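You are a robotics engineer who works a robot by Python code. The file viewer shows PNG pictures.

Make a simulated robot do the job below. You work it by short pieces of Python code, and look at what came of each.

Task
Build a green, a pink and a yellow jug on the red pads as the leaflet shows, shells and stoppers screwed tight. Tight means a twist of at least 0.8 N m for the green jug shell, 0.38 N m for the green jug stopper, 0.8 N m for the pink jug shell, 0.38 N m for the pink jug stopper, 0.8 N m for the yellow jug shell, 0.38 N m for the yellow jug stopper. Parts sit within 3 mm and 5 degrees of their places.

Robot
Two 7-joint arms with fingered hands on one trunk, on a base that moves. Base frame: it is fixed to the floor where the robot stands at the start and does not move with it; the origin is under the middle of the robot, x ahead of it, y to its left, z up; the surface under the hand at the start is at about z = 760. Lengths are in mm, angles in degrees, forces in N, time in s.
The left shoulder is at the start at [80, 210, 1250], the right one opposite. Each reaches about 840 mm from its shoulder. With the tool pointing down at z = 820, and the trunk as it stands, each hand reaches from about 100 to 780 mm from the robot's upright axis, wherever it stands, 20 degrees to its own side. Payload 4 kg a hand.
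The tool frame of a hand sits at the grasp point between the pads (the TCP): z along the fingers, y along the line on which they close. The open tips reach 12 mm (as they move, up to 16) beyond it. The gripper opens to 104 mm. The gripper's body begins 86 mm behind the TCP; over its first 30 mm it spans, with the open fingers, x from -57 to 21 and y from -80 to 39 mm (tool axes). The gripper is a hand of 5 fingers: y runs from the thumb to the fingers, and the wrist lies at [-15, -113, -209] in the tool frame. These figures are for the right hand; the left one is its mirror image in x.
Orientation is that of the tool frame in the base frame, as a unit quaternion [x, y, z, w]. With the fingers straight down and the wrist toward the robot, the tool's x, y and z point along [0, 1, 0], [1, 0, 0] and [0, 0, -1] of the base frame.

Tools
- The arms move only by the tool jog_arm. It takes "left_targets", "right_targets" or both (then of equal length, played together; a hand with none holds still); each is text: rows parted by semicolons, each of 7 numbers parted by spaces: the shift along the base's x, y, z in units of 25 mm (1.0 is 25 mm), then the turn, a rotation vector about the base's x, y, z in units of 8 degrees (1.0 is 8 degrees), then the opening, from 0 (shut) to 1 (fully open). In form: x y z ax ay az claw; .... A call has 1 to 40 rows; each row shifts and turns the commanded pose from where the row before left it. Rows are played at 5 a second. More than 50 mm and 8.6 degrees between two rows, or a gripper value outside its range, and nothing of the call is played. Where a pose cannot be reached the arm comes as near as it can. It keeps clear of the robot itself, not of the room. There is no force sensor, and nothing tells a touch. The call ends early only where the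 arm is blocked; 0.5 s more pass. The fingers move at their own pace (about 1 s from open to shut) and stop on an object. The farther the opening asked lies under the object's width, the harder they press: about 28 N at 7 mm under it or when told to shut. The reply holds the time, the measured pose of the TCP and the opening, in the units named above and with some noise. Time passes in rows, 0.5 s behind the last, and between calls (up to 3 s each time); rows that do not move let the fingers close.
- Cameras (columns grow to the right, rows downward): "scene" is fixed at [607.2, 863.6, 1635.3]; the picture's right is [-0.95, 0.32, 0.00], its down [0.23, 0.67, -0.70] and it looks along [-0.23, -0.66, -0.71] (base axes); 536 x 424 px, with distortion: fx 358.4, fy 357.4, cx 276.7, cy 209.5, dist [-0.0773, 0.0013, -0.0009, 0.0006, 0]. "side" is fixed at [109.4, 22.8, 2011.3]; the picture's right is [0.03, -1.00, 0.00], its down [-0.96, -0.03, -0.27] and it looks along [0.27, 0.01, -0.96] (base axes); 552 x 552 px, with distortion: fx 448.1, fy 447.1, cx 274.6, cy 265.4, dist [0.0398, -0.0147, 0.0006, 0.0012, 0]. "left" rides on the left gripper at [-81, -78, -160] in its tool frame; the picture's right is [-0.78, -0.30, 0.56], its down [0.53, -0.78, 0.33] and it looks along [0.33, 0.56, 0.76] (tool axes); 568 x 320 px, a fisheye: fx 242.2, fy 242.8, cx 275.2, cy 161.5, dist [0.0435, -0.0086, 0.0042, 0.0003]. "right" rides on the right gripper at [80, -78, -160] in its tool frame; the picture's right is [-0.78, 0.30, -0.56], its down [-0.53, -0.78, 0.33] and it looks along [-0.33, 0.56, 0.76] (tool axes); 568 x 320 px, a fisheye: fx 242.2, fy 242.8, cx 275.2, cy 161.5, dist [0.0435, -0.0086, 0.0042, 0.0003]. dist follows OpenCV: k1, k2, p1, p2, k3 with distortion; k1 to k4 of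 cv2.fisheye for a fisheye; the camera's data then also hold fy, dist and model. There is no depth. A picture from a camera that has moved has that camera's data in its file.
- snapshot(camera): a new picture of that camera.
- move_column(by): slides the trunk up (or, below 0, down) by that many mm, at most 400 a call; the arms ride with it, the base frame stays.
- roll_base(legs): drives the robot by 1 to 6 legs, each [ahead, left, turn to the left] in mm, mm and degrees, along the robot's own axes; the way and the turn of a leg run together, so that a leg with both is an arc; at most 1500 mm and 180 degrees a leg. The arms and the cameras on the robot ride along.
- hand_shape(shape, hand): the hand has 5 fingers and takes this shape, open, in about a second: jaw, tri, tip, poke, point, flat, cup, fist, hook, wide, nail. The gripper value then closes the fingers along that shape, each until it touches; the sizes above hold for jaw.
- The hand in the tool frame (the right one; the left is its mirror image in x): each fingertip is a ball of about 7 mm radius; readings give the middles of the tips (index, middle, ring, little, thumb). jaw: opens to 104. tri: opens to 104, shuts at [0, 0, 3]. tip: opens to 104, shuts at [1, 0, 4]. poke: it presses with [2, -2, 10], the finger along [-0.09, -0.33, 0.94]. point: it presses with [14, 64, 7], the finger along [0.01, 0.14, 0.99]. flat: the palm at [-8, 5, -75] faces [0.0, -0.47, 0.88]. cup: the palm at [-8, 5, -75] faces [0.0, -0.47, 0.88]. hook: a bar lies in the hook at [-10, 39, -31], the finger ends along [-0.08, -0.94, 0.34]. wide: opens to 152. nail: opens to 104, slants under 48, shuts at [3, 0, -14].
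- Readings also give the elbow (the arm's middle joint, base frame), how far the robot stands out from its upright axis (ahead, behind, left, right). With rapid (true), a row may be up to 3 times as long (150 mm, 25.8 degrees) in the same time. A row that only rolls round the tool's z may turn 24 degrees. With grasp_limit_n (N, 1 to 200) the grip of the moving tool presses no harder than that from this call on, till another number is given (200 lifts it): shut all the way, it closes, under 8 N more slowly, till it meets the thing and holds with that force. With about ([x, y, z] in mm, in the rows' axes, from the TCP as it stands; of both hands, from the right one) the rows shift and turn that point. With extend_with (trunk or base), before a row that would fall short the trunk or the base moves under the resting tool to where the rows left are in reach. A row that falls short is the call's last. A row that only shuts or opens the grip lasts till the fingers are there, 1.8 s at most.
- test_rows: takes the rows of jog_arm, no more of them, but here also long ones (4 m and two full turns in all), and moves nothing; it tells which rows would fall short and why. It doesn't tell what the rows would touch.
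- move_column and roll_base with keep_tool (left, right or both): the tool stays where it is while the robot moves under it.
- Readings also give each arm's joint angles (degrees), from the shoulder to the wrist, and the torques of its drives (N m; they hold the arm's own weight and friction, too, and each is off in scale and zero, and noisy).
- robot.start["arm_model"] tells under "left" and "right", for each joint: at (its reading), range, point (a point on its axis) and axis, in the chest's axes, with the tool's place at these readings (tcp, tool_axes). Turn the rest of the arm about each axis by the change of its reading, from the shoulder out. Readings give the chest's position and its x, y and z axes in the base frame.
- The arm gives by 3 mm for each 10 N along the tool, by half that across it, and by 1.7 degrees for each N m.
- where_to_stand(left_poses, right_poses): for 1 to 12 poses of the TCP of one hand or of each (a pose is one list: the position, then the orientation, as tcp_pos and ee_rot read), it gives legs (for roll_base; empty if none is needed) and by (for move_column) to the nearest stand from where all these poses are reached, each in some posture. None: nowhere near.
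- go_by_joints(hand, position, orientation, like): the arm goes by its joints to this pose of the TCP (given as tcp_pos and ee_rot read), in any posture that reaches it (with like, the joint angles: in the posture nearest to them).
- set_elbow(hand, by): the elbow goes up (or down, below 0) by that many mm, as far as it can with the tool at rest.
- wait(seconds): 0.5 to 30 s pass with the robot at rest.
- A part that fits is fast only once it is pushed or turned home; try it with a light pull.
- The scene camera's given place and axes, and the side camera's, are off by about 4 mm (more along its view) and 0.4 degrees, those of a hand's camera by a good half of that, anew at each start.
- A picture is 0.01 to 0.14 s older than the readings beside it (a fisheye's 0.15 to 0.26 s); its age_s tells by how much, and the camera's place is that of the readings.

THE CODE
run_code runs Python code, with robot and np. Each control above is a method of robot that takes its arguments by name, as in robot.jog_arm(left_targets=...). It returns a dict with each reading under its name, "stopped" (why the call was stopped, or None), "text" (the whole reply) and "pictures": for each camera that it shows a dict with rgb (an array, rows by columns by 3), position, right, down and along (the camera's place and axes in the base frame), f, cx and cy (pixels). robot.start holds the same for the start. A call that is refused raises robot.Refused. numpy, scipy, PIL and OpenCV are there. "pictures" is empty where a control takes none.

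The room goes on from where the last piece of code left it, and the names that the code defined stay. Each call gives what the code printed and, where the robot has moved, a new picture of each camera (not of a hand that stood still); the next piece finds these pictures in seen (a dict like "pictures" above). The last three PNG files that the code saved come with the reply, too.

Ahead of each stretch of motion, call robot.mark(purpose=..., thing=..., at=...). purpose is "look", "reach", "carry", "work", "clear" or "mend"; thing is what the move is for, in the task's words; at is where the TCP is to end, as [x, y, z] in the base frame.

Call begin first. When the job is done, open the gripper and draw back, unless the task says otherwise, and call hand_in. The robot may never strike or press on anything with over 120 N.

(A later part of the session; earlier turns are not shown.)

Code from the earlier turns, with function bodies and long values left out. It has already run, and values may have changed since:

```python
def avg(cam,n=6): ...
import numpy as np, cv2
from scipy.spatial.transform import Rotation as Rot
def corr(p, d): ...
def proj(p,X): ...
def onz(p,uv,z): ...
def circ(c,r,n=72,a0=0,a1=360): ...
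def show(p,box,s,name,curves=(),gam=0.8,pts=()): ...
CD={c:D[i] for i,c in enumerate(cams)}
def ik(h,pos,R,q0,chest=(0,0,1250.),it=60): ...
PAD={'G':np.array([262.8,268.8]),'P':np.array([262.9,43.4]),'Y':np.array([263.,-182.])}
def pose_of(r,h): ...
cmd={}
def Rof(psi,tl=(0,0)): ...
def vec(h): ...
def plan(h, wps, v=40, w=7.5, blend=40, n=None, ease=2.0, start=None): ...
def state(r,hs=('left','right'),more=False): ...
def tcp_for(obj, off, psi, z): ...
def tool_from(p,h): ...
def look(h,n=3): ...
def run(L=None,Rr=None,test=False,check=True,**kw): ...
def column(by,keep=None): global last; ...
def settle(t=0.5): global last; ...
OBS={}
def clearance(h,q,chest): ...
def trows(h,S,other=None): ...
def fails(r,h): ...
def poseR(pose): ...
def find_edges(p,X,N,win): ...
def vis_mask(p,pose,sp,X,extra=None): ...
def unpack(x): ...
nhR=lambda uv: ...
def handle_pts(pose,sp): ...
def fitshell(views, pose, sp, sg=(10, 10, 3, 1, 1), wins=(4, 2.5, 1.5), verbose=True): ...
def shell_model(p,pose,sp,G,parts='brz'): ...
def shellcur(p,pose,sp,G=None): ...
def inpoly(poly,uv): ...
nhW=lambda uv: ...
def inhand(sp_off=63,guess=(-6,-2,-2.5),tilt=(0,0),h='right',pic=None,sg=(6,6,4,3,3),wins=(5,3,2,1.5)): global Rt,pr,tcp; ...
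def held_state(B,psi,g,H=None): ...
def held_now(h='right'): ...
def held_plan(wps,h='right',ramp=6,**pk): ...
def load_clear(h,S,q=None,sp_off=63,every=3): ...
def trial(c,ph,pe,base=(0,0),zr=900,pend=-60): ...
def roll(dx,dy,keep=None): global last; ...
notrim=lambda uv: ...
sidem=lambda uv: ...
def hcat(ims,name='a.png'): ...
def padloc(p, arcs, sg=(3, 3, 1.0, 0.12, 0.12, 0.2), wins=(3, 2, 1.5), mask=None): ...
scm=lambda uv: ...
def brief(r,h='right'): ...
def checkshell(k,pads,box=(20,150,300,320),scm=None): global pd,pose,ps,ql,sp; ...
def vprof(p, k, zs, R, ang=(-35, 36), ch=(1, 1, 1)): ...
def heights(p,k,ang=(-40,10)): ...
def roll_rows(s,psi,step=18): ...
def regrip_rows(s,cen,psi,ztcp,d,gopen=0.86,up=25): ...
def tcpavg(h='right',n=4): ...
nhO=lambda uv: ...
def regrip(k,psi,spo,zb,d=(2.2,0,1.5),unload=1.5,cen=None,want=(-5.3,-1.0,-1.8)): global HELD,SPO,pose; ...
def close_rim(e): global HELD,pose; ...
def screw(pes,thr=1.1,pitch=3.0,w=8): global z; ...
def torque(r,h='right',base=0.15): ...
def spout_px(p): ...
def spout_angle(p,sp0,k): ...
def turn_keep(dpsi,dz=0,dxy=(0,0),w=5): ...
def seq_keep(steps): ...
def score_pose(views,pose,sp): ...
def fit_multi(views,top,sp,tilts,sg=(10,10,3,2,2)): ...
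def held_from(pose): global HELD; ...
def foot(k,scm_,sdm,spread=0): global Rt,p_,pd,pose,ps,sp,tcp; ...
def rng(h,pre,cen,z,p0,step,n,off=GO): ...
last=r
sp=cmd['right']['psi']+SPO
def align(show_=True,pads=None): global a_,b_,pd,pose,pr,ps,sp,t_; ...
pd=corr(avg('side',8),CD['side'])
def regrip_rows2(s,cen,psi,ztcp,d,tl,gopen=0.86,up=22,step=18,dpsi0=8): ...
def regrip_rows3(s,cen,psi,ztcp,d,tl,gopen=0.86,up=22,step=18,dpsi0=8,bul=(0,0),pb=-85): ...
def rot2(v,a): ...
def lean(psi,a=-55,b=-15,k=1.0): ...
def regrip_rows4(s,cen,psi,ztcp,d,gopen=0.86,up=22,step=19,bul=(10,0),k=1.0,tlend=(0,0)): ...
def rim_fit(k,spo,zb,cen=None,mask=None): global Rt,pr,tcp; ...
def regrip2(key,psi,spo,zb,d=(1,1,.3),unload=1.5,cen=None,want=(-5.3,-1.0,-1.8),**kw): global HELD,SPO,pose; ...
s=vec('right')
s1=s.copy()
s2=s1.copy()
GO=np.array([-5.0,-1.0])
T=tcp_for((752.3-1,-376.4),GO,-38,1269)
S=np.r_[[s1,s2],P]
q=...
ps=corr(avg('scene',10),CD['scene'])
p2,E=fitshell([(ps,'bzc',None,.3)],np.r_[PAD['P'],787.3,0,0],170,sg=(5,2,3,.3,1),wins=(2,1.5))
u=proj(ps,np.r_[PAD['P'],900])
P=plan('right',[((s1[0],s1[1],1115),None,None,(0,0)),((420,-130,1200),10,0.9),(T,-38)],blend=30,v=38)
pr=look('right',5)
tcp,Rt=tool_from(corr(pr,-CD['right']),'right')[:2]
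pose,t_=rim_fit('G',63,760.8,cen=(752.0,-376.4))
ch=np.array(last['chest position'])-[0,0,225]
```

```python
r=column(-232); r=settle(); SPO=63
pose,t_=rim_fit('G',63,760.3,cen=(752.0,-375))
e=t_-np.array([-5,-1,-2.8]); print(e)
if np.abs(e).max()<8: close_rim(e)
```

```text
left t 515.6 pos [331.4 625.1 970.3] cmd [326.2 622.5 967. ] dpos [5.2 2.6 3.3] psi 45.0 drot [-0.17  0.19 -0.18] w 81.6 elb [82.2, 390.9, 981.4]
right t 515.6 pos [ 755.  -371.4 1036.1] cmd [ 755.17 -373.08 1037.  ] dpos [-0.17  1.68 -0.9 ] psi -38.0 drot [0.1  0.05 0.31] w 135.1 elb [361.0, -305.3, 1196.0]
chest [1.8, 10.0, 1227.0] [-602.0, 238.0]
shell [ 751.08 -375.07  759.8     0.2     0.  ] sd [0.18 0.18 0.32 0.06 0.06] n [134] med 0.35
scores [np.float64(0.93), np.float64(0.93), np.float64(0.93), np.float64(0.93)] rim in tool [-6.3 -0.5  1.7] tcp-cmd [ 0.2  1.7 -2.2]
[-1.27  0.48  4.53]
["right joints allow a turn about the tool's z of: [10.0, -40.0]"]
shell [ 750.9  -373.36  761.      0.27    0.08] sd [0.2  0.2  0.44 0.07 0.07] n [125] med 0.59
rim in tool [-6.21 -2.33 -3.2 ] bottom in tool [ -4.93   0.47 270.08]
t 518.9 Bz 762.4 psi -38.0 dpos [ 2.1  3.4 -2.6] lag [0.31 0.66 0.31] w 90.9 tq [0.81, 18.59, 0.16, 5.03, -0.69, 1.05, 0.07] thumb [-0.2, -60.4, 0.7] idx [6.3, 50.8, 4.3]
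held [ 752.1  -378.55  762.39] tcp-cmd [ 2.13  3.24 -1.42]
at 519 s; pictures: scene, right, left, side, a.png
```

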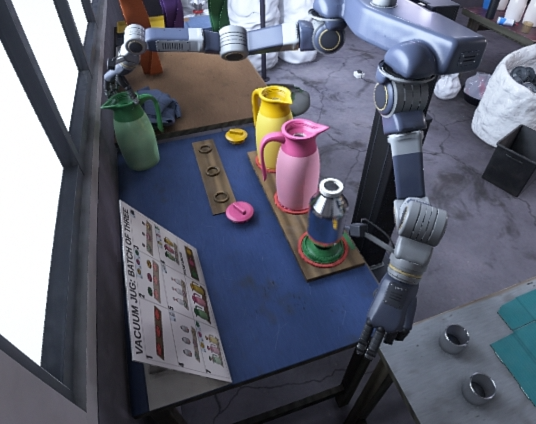

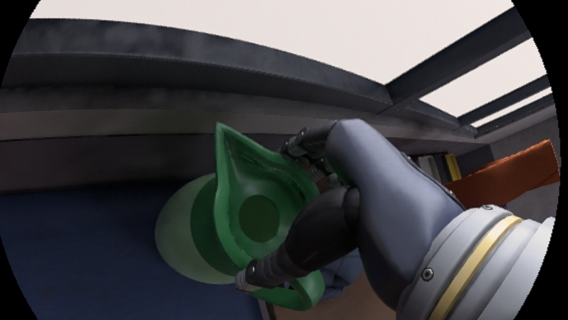

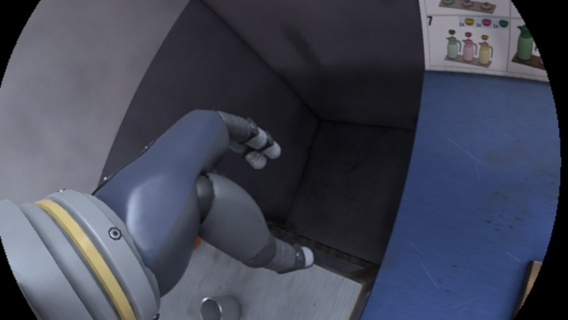

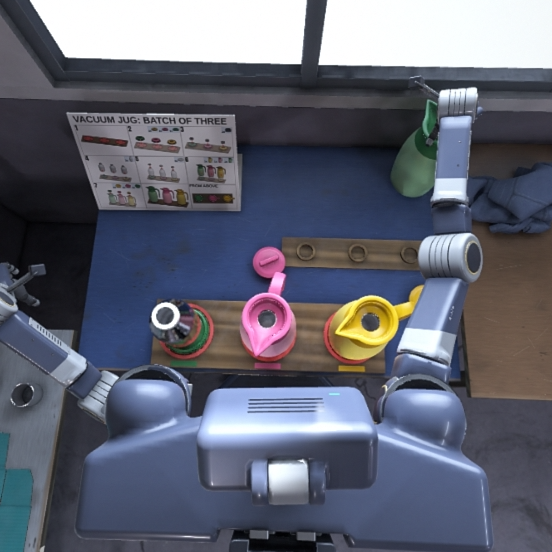

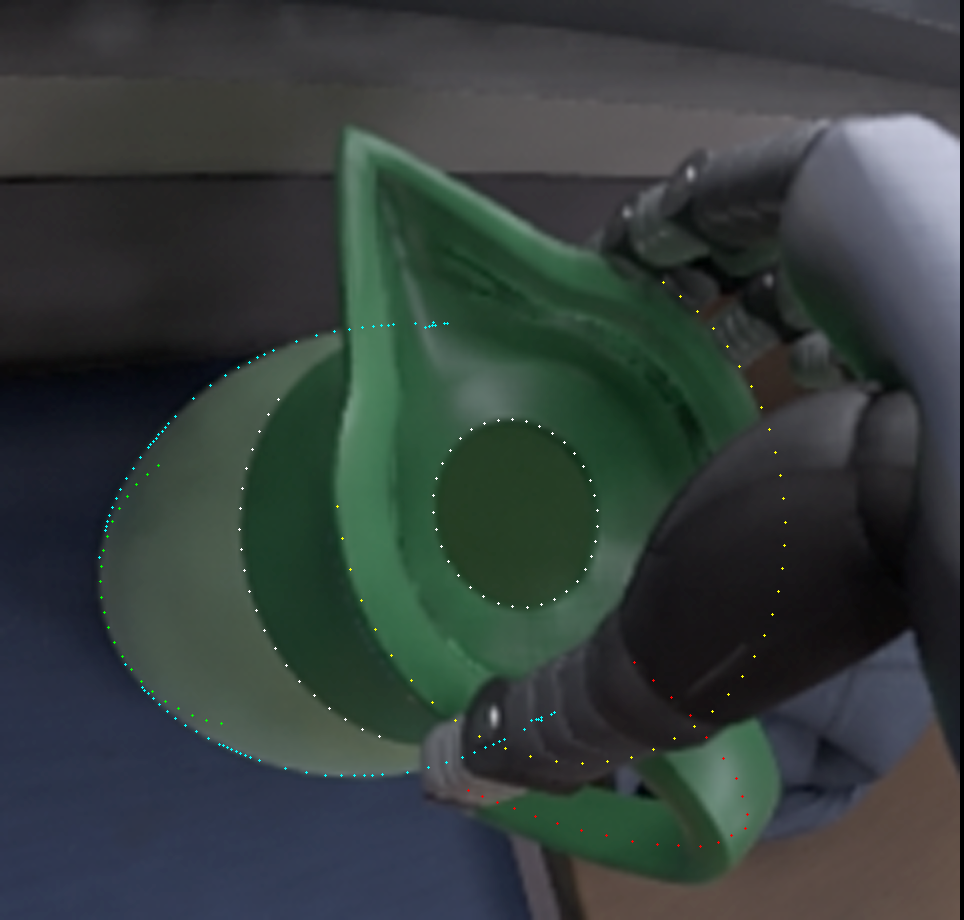

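```python
robot.mark(purpose='carry',thing='green jug shell',at=[262,270,1075])
r=column(232); r=settle()
pose,t_,b_,a_=inhand(sp_off=SPO,guess=(-6,-2.3,-2.5),tilt=(0,-0.01),sg=(6,6,1.5,2,2))
HELD=dict(bot=b_,a=a_); brief(r); print(a_,held_now())
hcat([show(pr,(130,90,370,320),4,None,shellcur(pr,pose,25),0.8)])
pl=look('left',3); print('floor corner',onz(pl,np.array([340.,133]),0)); hcat([cv2.resize(pl['rgb'],None,fx=2.5,fy=2.5)],'b.png')
B=held_now(); ch=np.array(last['chest position'])
for rel in (35,45,55,70):
    cen=ch[:2]+[259,rel]
    S=held_plan([((560,-200,1075),30),((400,cen[1]-30,1075),140),((cen[0],cen[1],1055),180),((cen[0],cen[1],1030),182),((cen[0],cen[1],895),280),((cen[0],cen[1],800),280)],v=60,w=20)
    Tn=np.array([held_state((cen[0],cen[1],795),p_,0.55) for p_ in np.linspace(265,-80,40-len(S))])
    A=np.r_[S,Tn]; f,why=fails(trows('right',A),'right'); print(rel,len(S),A[f[:5]][:,2:4].round(0).tolist(),why)
```

```text
left t 522.3 pos [ 332.2  624.5 1200. ] cmd [ 326.2  622.5 1199. ] dpos [6. 2. 1.] psi 45.0 drot [-0.12  0.3  -0.18] w 81.6 elb [83.8, 390.6, 1210.4]
right t 522.3 pos [ 758.3 -372.6 1261.6] cmd [ 754.77 -374.38 1264.47] dpos [ 3.53  1.78 -2.87] psi -38.0 drot [-0.05  0.1   0.31] w 90.9 elb [360.5, -302.5, 1424.6]
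chest [2.9, 9.3, 1457.5] [-834.0, 6.0]
shell [ 767.84 -365.65  991.72    2.43   -3.17] sd [0.18 0.18 0.35 0.06 0.06] n [125] med 0.42
rim in tool [-6.61 -2.21 -2.2 ] bottom in tool [ 11.99   3.38 270.41]
t 522.8 Bz 994.1 psi -38.0 dpos [ 3.7  1.7 -2.7] lag [-0.05  0.1   0.31] w 90.9 tq [0.07, 20.65, 0.49, 5.08, -0.56, 0.91, 0.05] thumb [-0.2, -60.4, 0.7] idx [6.3, 50.8, 4.3]
[-0.07 -0.02 -1.  ] [ 764.81 -367.01  994.06]
floor corner [ 877.65 1176.99    0.  ]
35 21 [[1071.0, 280.0]] (row 21: joint 7 at its end (1 is at the shoulder); short by 8.0 mm and 1.0 degrees; anoth
45 21 [[1085.0, 280.0], [1071.0, 280.0]] (row 20: joint 7 at its end (1 is at the shoulder); short by 12.0 mm and 1.0 degrees; anot
55 21 [[1085.0, 280.0], [1071.0, 280.0]] (row 20: joint 7 at its end (1 is at the shoulder); short by 45.0 mm and 1.0 degrees; anot
70 21 [[1130.0, 280.0], [1085.0, 280.0], [1071.0, 280.0]] (row 19: joint 6, 7 at its end (1 is at the shoulder); short by 6.0 mm and 2.0 degrees; an
at 523 s; pictures: scene, right, left, side, a.png, b.png
```

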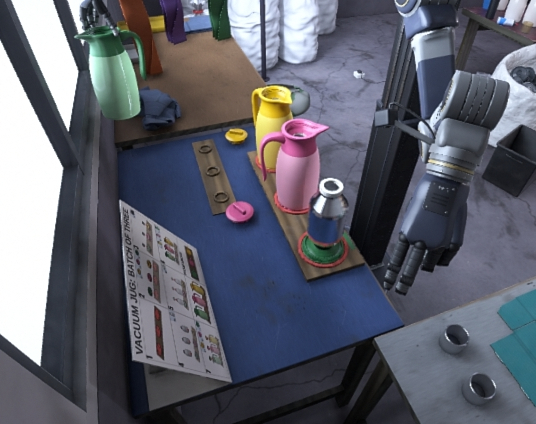

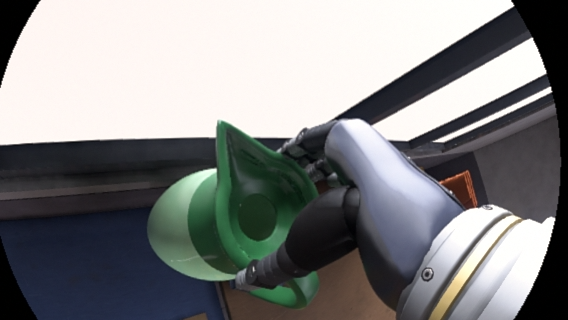

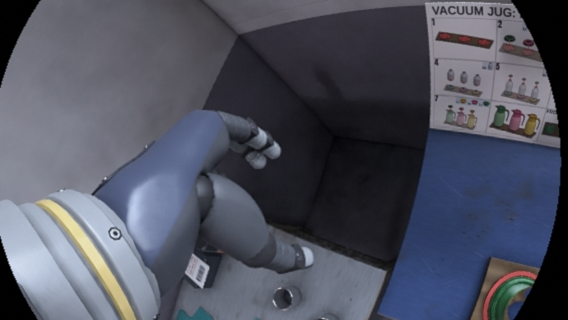

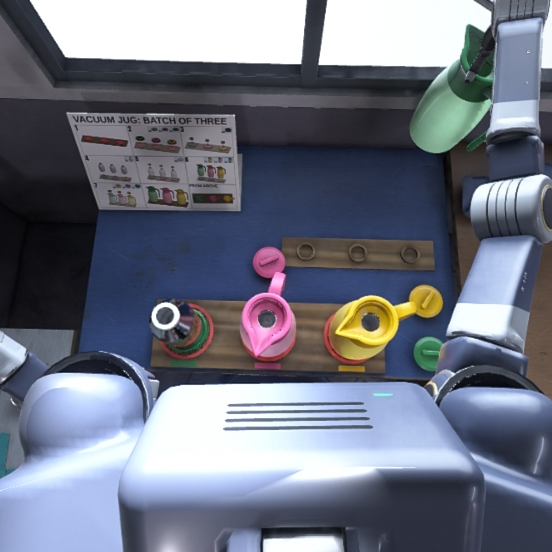

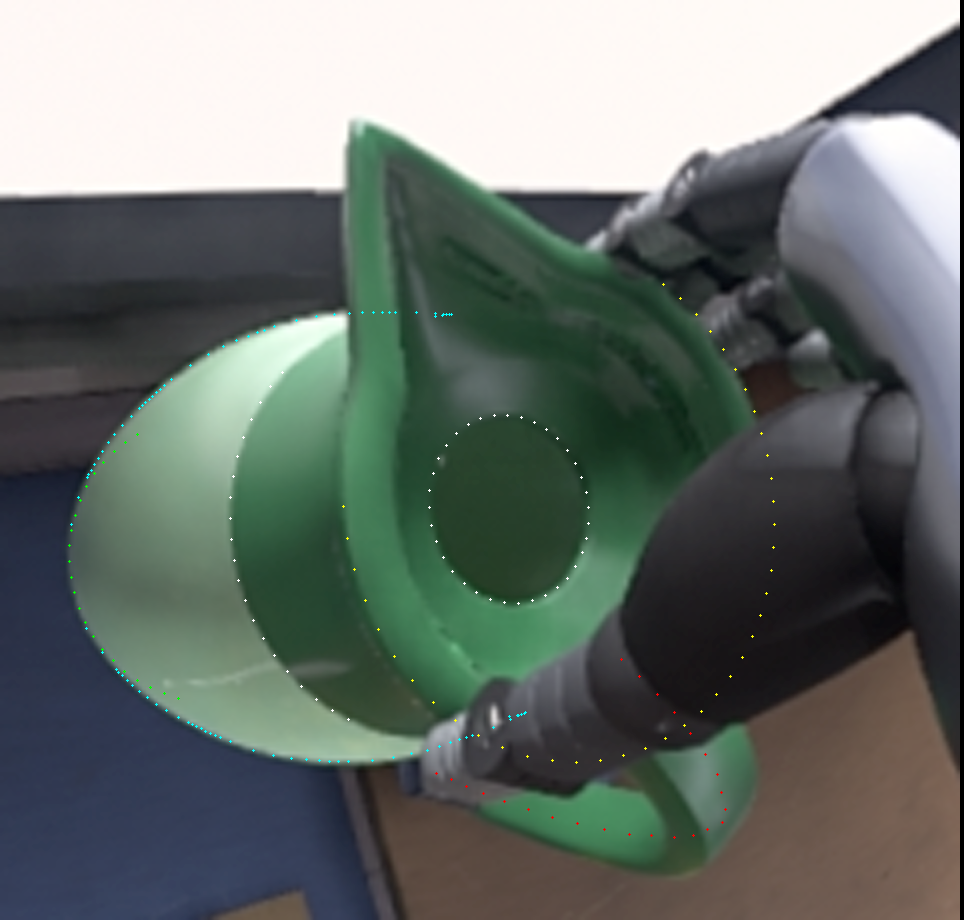

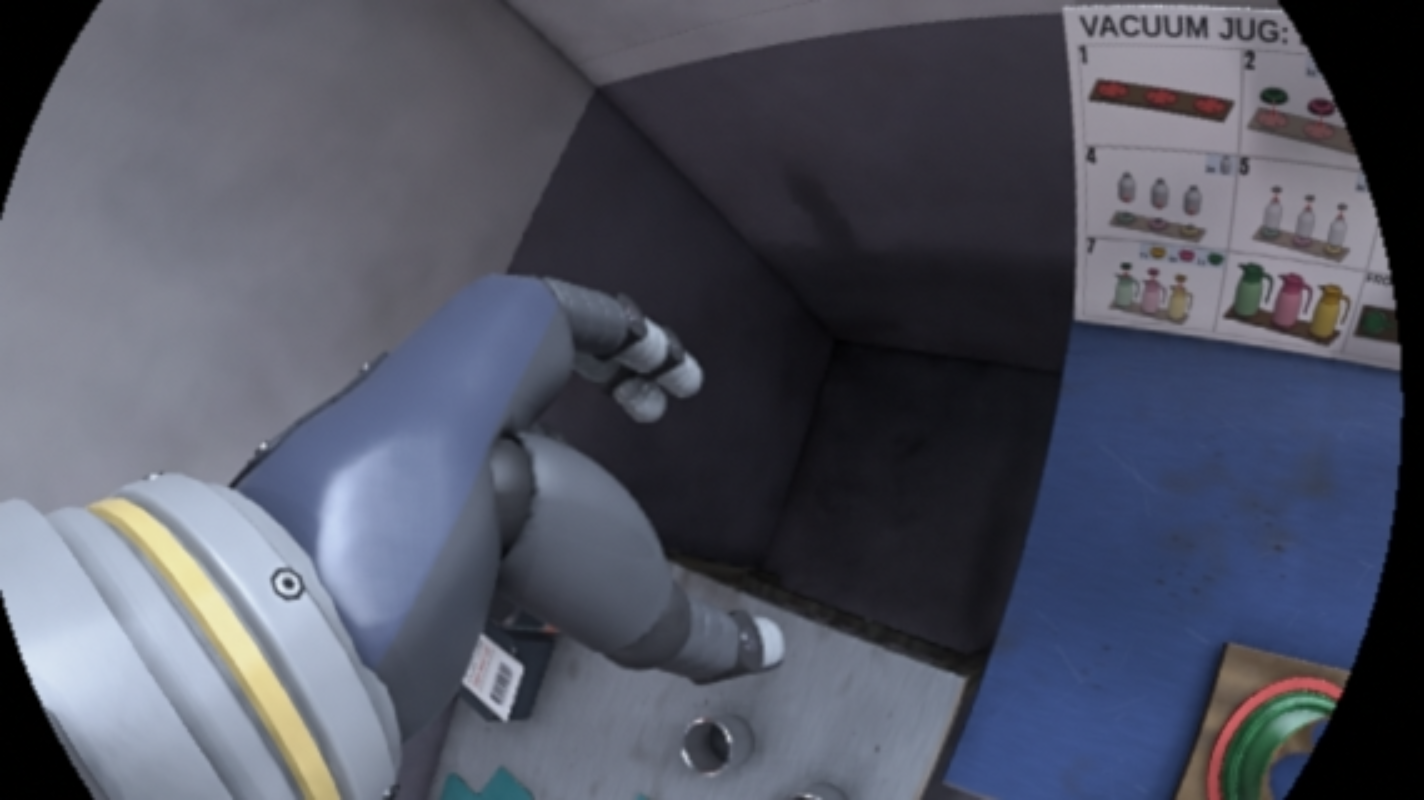

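```python
p0={h:pose_of(last,h)[0] for h in cmd}; keepc={h:cmd[h]['p'].copy() for h in cmd}
r=roll(0,215); r=settle()
pa=look('right',5); tc2,Rt2=tool_from(corr(pa,-CD['right']),'right')[:2]
cmd['right']['p']=keepc['right']+np.r_[(tc2-tcp)[:2],0]+[2,1.5,0]; cmd['left']['p']=keepc['left']+np.r_[(pose_of(r,'left')[0]-p0['left'])[:2],0]
cmd['right']['psi']+=np.degrees(Rot.from_matrix(Rt2@Rof(cmd['right']['psi'],cmd['right']['tl']).T).as_rotvec())[2]
state(r); print(r['chest position'])
pose,t_,b_,a_=inhand(sp_off=SPO,guess=HELD['bot']+273.3*HELD['a'],tilt=HELD['a'][:2],sg=(6,6,1.5,2,2),pic=pa); HELD=dict(bot=b_,a=a_); B=held_now(); print(B)
for ps_ in (72,90,110):
    S=held_plan([((610,0,1045),10),((470,210,1055),ps_-25),((340,268,1055),ps_-5),((262,270,1055),ps_)],v=34,w=7)
    idx=np.unique(np.linspace(0,len(S)-1,20).round().astype(int)); S2=np.r_[S[idx],[held_state((262,270,z_),72+(ps_-72)*max(0,(z_-895)/160),0.55) for z_ in (1015,975,935,895,855,815,795)],[held_state((262,270,798),p_,0.55) for p_ in np.linspace(60,-80,10)]]
    f,why=fails(trows('right',S2),'right'); print(ps_,len(S),S2[f][:,:4].round(0).tolist(),why)
```

```text
base [-1.7 12.5 -0.1] -> [  1.3 222.9  -0.2]
left t 525.2 pos [ 333.3  841.9 1200. ] cmd [ 329.2  832.9 1199. ] dpos [4.1 9.  1. ] psi 45.0 drot [-0.23  0.34 -0.28] w 81.6 elb [86.9, 608.4, 1214.9]
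right t 525.2 pos [ 757.6 -155.  1262.6] cmd [ 757.77 -163.98 1264.47] dpos [-0.17  8.98 -1.87] psi -38.0 drot [0.16 0.2  0.1 ] w 90.9 elb [360.1, -87.5, 1423.9]
left t 525.7 pos [ 334.8  839.4 1199.9] cmd [ 329.2  837.3 1199. ] dpos [5.6 2.1 0.9] psi 45.0 drot [-0.08  0.41 -0.18] w 81.6 elb [86.9, 608.4, 1214.9]
right t 525.7 pos [ 758.5 -160.4 1262.7] cmd [ 757.41 -159.58 1264.47] dpos [ 1.09 -0.82 -1.77] psi -38.0 drot [ 0.21  0.1  -0.06] w 98.0 elb [360.3, -87.1, 1423.2]
[3.8, 223.1, 1456.6]
shell [ 766.87 -150.18  990.91    2.91   -3.03] sd [0.18 0.18 0.32 0.06 0.06] n [127] med 0.43
rim in tool [-7.3  -2.85 -1.91] bottom in tool [ 12.25   1.62 270.66]
[ 766.23 -150.92  993.81]
72 23 [] 
90 24 [] 
110 26 []
at 526 s; pictures: scene, right, left, side
```

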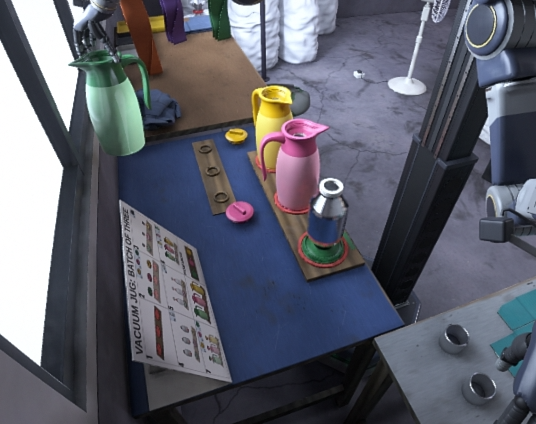

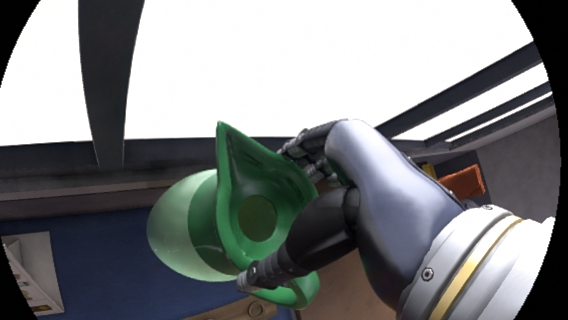

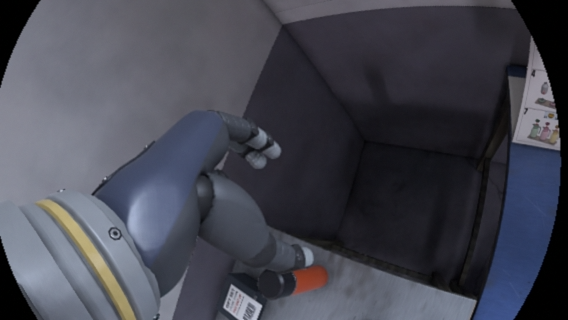

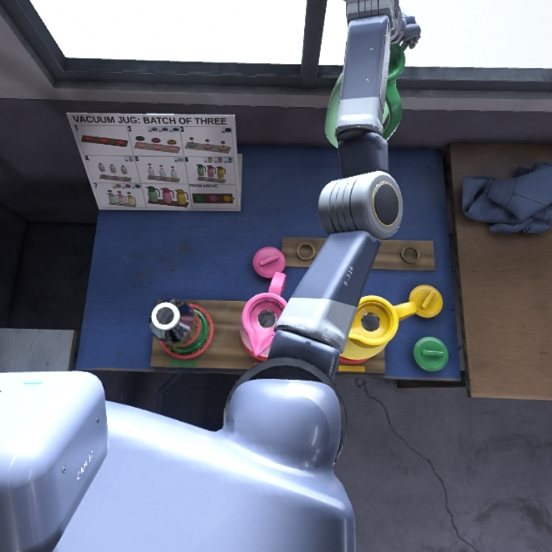

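```python
ps_=72
S=held_plan([((610,0,1045),10),((470,210,1055),ps_-25),((340,268,1055),ps_-5),((262,270,1055),ps_)],v=32,w=7)
q=load_clear('right',S,every=5)
r=run(None,S,more=True); r=settle()
p2=align()
```

```text
0 [ 754. -152. 1266.  -36.] elbow [ 361.  -92. 1418.] clear 169 q [ 18.  85. -47.  19.  26. -68.  35.] e 0.000
5 [ 659.  -38. 1301.   -4.] elbow [ 319. -142. 1355.] clear 144 q [ 30.  73. -48.  68.  36. -88.  21.] e 0.000
10 [ 559.   84. 1319.   23.] elbow [ 314. -134. 1333.] clear 129 q [ 29.  68. -48.  93.  47. -96.  14.] e 0.000
15 [ 465.  211. 1325.   47.] elbow [ 338.  -83. 1333.] clear 126 q [ 17.  68. -50. 103.  55. -99.  16.] e 0.000
20 [ 319.  272. 1326.   68.] elbow [ 350.  -35. 1331.] clear 115 q [   7.   67.  -52.  120.   62. -104.   23.] e 0.000
23 [ 256.  275. 1326.   72.] elbow [ 356.   -9. 1336.] clear 101 q [   1.   69.  -52.  128.   65. -107.   32.] e 0.000
["right joints allow a turn about the tool's z of: [30.0, -160.0]"]
right t 531.7 pos [ 255.9  276.6 1322.8] cmd [ 256.08  274.89 1325.83] dpos [-0.18  1.71 -3.03] psi 72.0 drot [-0.23  0.16 -0.31] w 90.7 elb [364.0, -33.8, 1370.7]
   tips [[6.2, 49.7, 4.5], [-10.8, 50.1, 4.4], [-27.8, 48.1, 0.6], [-43.2, 47.6, -14.5], [0.1, -59.7, 0.6]] 
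   q [6.3, 75.0, -58.7, 128.5, 68.8, -99.1, 35.9] tq [-0.49, 9.18, 3.86, -0.36, -0.58, 0.69, -0.04] chest [2.4, 225.8, 1458.9]
shell [ 253.68  275.4  1051.08    0.81    1.5 ] sd [0.18 0.18 0.35 0.06 0.06] n [130] med 0.51
rim in tool [-7.59 -3.06 -1.56] bottom in tool [ 19.15   3.9  270.34]
old bot [ 12.25   1.62 270.66] tcp-cmd [-1.41  1.88 -3.7 ]
shell [ 252.59  273.77 1050.88    0.94    0.79] sd [0.14 0.16 0.28 0.11 0.08] n [136, 70] med 0.53
at 532 s; pictures: scene, right, side, a.png
```

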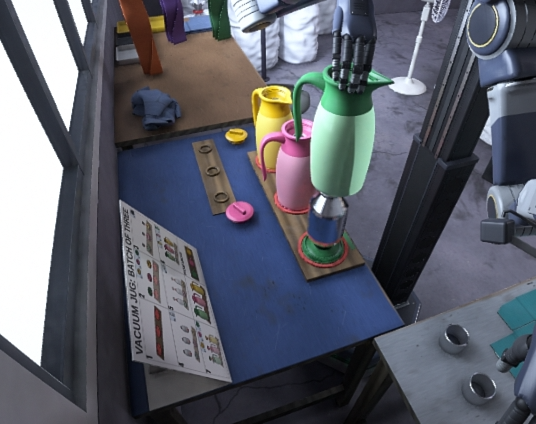

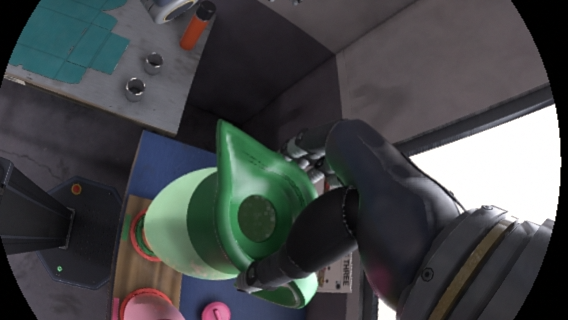

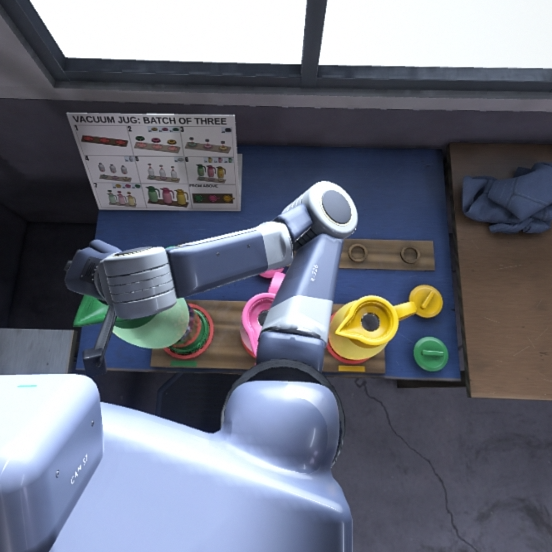

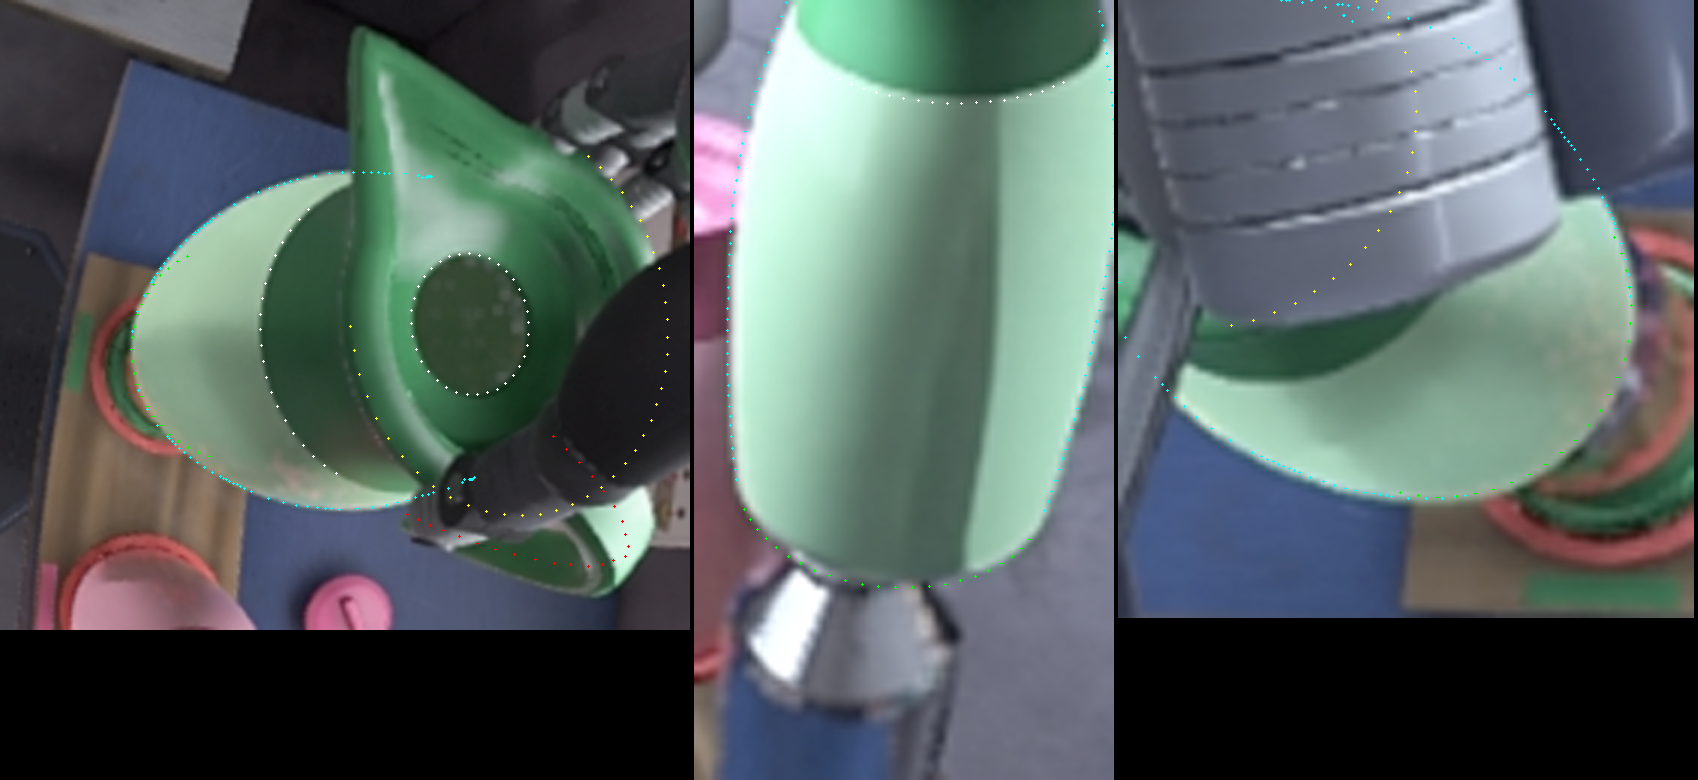

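```python
HELD=dict(bot=b_,a=a_); B=held_now(); print(B)
c=B[:2]+np.array([263.2,269.8])-np.array([252.8,274.2]); print(c)
S=held_plan([((c[0],c[1],1038),),((c[0],c[1],990),)],v=14,ramp=3,blend=8)
r=run(None,S); r=settle(); p2=align()
print(clearance('right',np.array(last['right_joint angles']),last['chest position'])[0])
```

```text
[ 256.14  274.3  1054.78]
[266.54 269.9 ]
["right joints allow a turn about the tool's z of: [100.0, -210.0]"]
right t 533.9 pos [ 259.4  279.7 1259.5] cmd [ 260.43  275.05 1260.93] dpos [-1.03  4.65 -1.43] psi 72.0 drot [-0.15  0.3  -0.11] w 91.4 elb [345.4, -58.2, 1333.1]
shell [261.7  273.08 987.93   0.16   0.93] sd [0.19 0.18 0.37 0.06 0.06] n [130] med 0.47
rim in tool [-7.73 -3.11 -1.33] bottom in tool [ 22.04   4.33 270.24]
old bot [ 19.15   3.9  270.34] tcp-cmd [-0.52  2.51 -1.87]
shell [259.83 271.79 986.6    0.09   0.16] sd [0.15 0.16 0.29 0.1  0.09] n [134, 61] med 0.49
{'upper': 'P 225', 'elbow': 'P 209', 'fore': 'P 234', 'wrist': 'P 365', 'cam': 'P 361'}
at 534 s; pictures: scene, right, side, a.png
```

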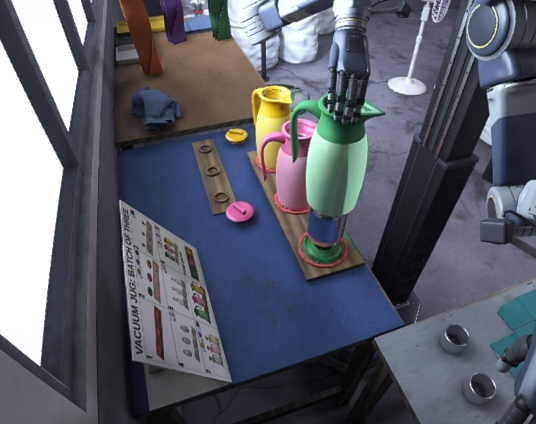

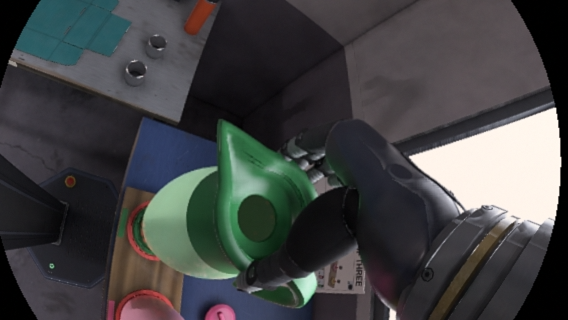

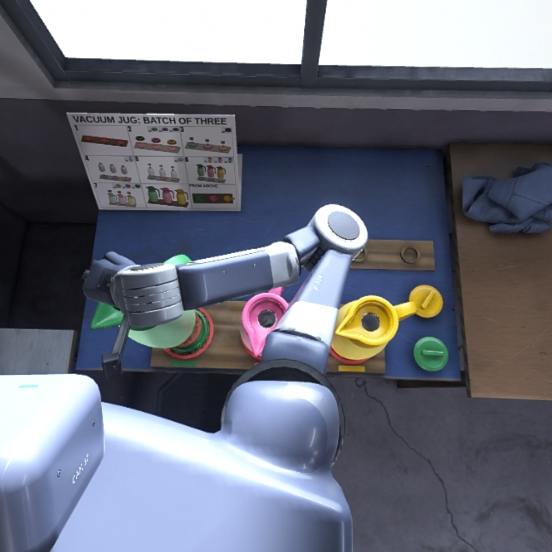

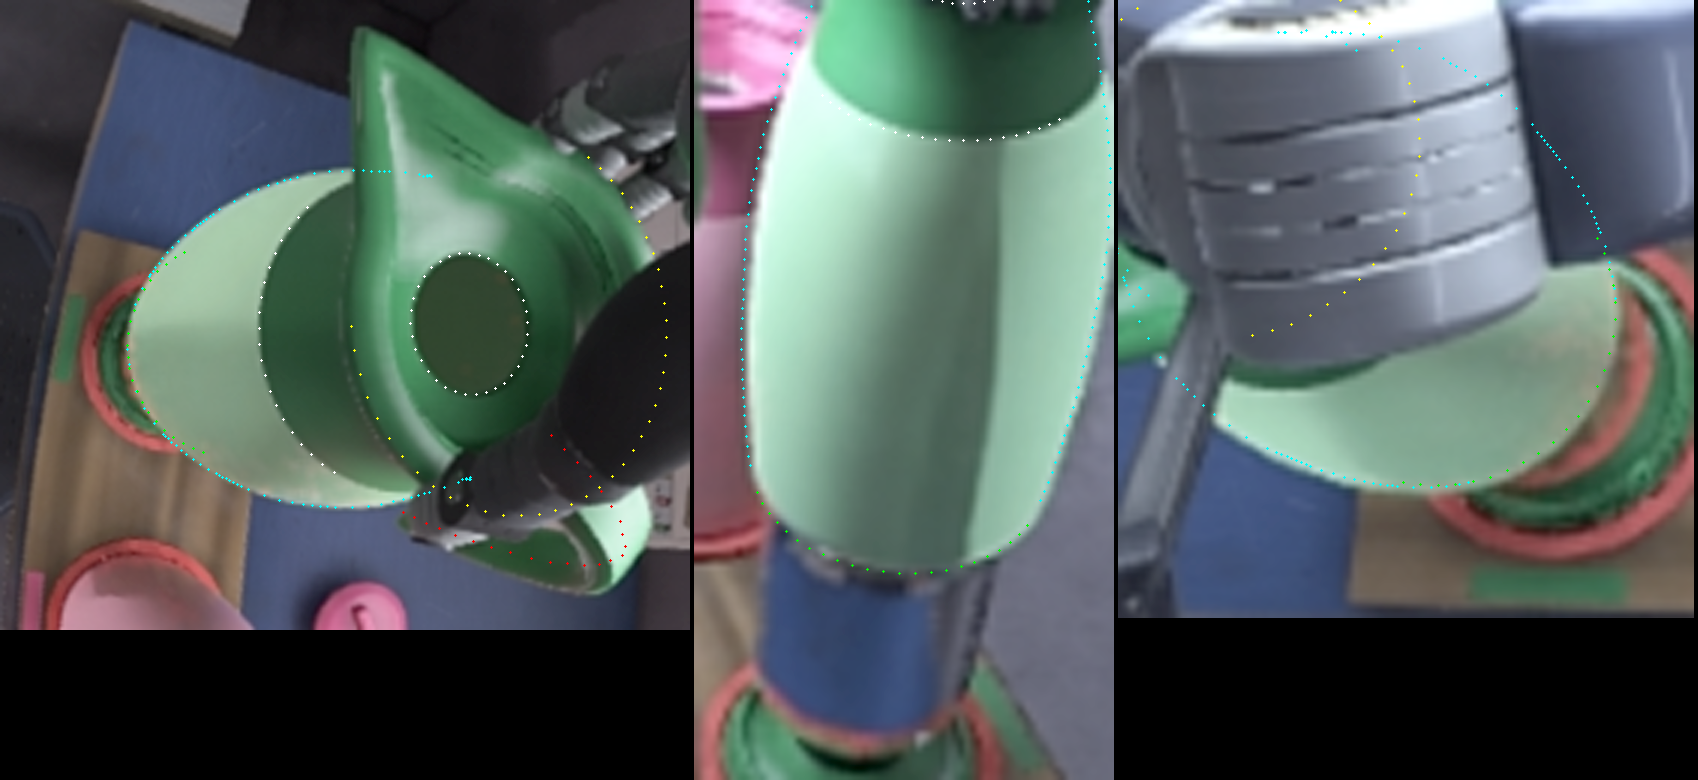

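```python
B=held_now(); c=B[:2]+np.array([263.4,269.8])-np.array([260.2,272.1]); print(c)
S=held_plan([((c[0],c[1],978),),((c[0],c[1],900),),((c[0],c[1],832),)],v=15,ramp=2,blend=6)
r=run(None,S); r=settle(); HELD0=dict(HELD); HELD=dict(bot=b_,a=a_); p2=align()
p_=look('right',6); ql,used=padloc(p_,{'G':None,'P':None})
pose2,t2,b2,a2=inhand(sp_off=SPO,guess=t_,tilt=a_[:2],pic=ql,sg=(6,6,1,3,3),wins=(3,2,1.5))
print(clearance('right',np.array(last['right_joint angles']),last['chest position'])[0])
hcat([show(pd,(140,300,225,375),9,None,shellcur(pd,p2,sp)[:3]+[circ((*PAD['G'],786),75)],0.8),show(ps,(290,205,365,275),10,None,shellcur(ps,p2,sp)[:3]+[circ((*PAD['G'],786),75)],0.8)],'b.png')
```

```text
[269.74 267.6 ]
["right joints allow a turn about the tool's z of: [80.0, -220.0]"]
right t 537.5 pos [ 262.1  276.4 1101. ] cmd [ 263.63  272.75 1102.93] dpos [-1.53  3.65 -1.93] psi 72.0 drot [-0.15  0.3  -0.11] w 91.7 elb [264.9, -117.4, 1261.9]
shell [262.61 272.42 831.32   0.43   1.11] sd [0.18 0.18 0.34 0.06 0.06] n [131] med 0.45
rim in tool [-8.25 -4.31 -2.85] bottom in tool [ 22.77   3.89 268.56]
old bot [ 22.04   4.33 270.24] tcp-cmd [-1.95  4.1  -2.1 ]
shell [263.72 269.61 828.22   0.36   0.18] sd [0.17 0.21 0.36 0.1  0.09] n [134, 58] med 0.47
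padloc [-8.42  5.76  8.01  0.07  0.05  0.07] n [34, 20] med 0.38
shell [262.14 270.29 818.76   0.52   1.11] sd [0.18 0.18 0.32 0.05 0.06] n [131] med 0.46
rim in tool [-8.26 -4.26 -2.85] bottom in tool [ 22.77   3.85 268.56]
{'upper': 'Y 148', 'elbow': 'Y 132', 'fore': 'Y 157', 'wrist': 'P 212', 'cam': 'G 213'}
at 538 s; pictures: scene, right, side, a.png, b.png
```

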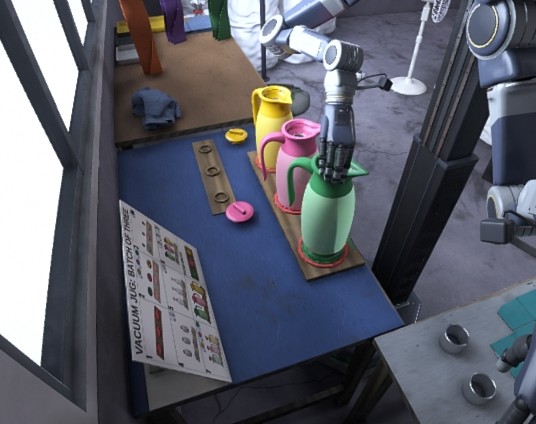

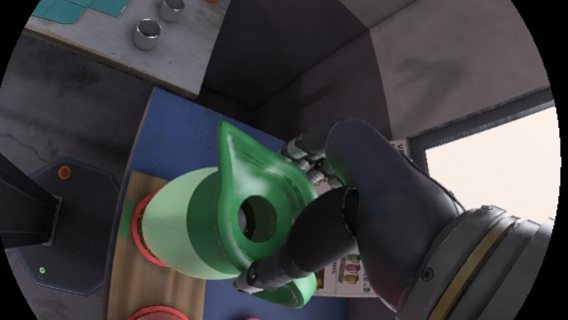

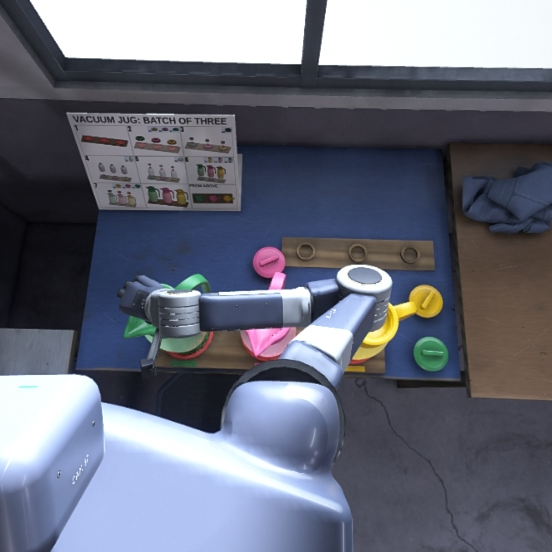

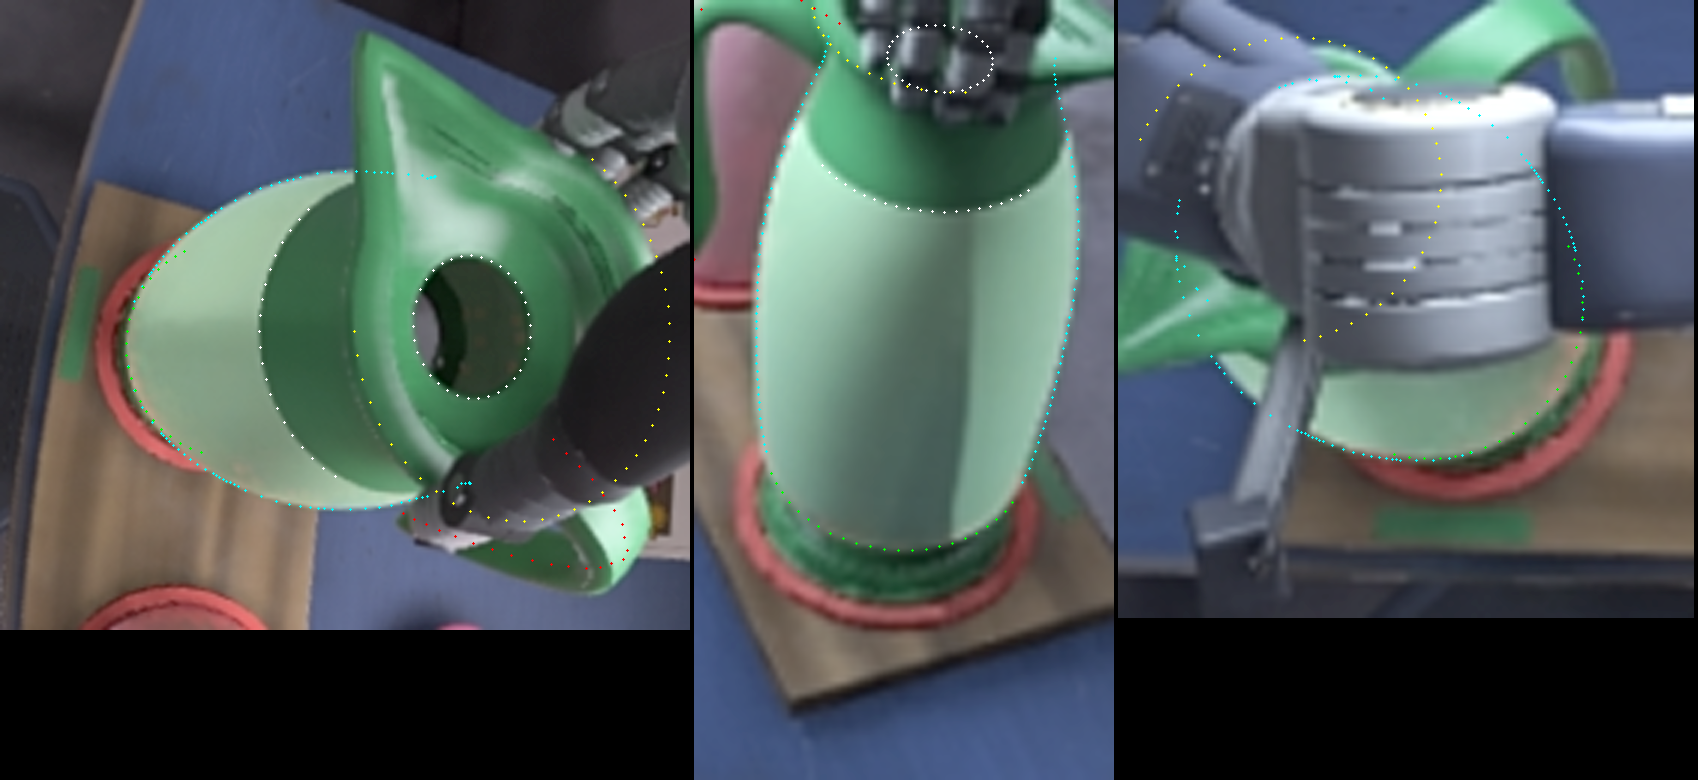

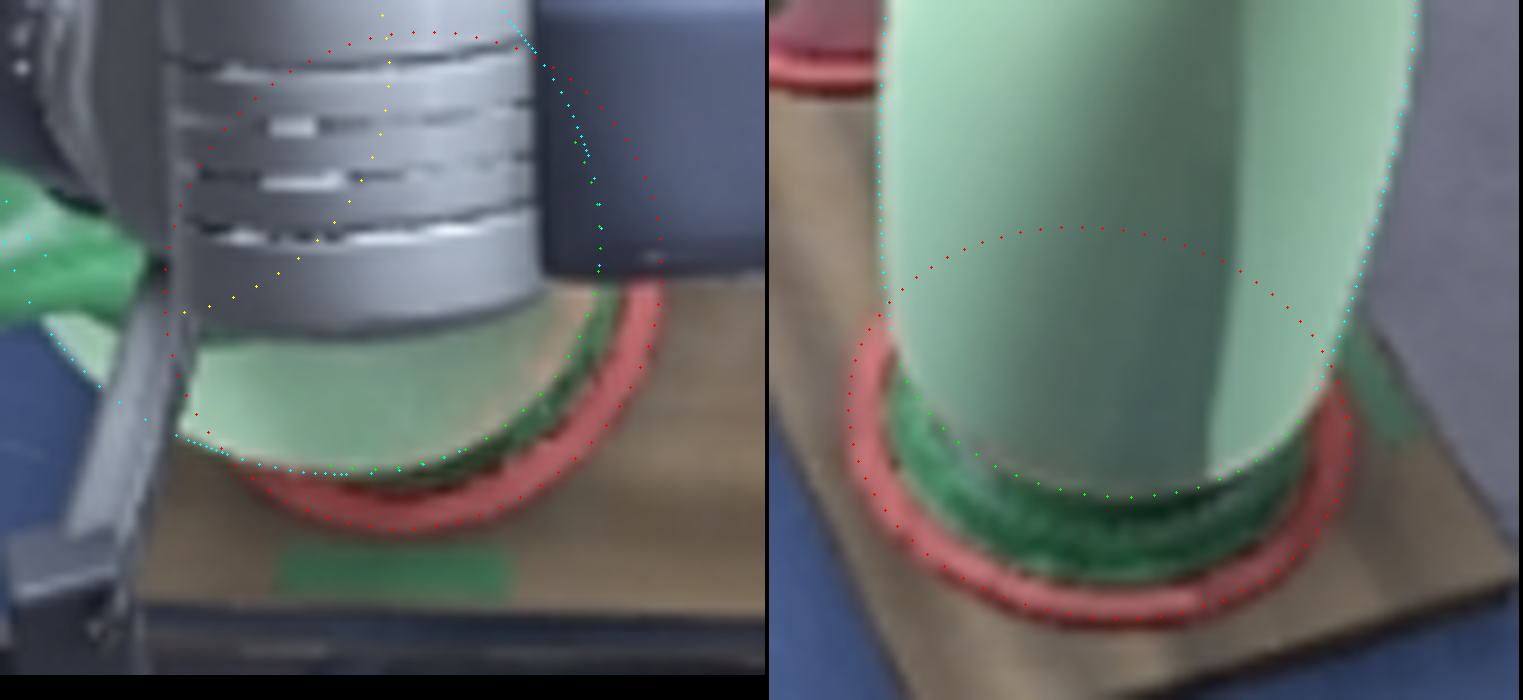

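```python
s=vec('right'); S=plan('right',[((s[0]-0.5,s[1],s[2]-25),)],v=7,ease=1)
r=run(None,S,quiet=True); brief(r)
s=vec('right'); S=plan('right',[((s[0],s[1],s[2]-5.5),)],v=2.5,ease=.5)
r=run(None,S,quiet=True); brief(r); r=settle(); brief(r)
HELD=dict(bot=b_,a=a_); p2=align(); print(heights(ps,'G'))
```

```text
["right joints allow a turn about the tool's z of: [100.0, -220.0]"]
t 539.2 Bz 806.8 psi 72.0 dpos [-0.8  2.5 -2.2] lag [-0.04  0.28 -0.1 ] w 91.7 tq [0.54, 5.8, 3.49, 5.35, -0.46, 0.87, 0.0] thumb [-0.8, -61.4, 1.0] idx [4.8, 50.6, 5.0]
["right joints allow a turn about the tool's z of: [100.0, -220.0]"]
t 540.1 Bz 801.3 psi 72.0 dpos [-1.7  2.3 -0.5] lag [ 0.08  0.26 -0.1 ] w 91.6 tq [0.88, 5.36, 3.39, 4.66, -0.58, 0.47, -0.04] thumb [-0.1, -61.5, 0.4] idx [4.8, 50.6, 5.0]
t 540.6 Bz 801.3 psi 72.0 dpos [-1.3  2.2 -0.4] lag [ 0.08  0.26 -0.1 ] w 91.6 tq [1.01, 6.18, 3.32, 4.78, -0.58, 0.45, -0.05] thumb [-0.1, -61.5, 0.4] idx [4.8, 50.6, 5.0]
shell [264.11 270.81 802.78   0.34   0.55] sd [0.19 0.19 0.33 0.06 0.06] n [126] med 0.46
rim in tool [-7.71 -4.04 -3.23] bottom in tool [ 20.63   4.25 268.47]
old bot [ 22.77   3.89 268.56] tcp-cmd [-2.19  2.47 -0.41]
shell [262.68 269.08 799.77   0.28   0.15] sd [0.18 0.22 0.39 0.1  0.1 ] n [134, 54] med 0.45
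(np.float64(799.99), np.float64(800.63))
at 541 s; pictures: scene, right, side, a.png
```

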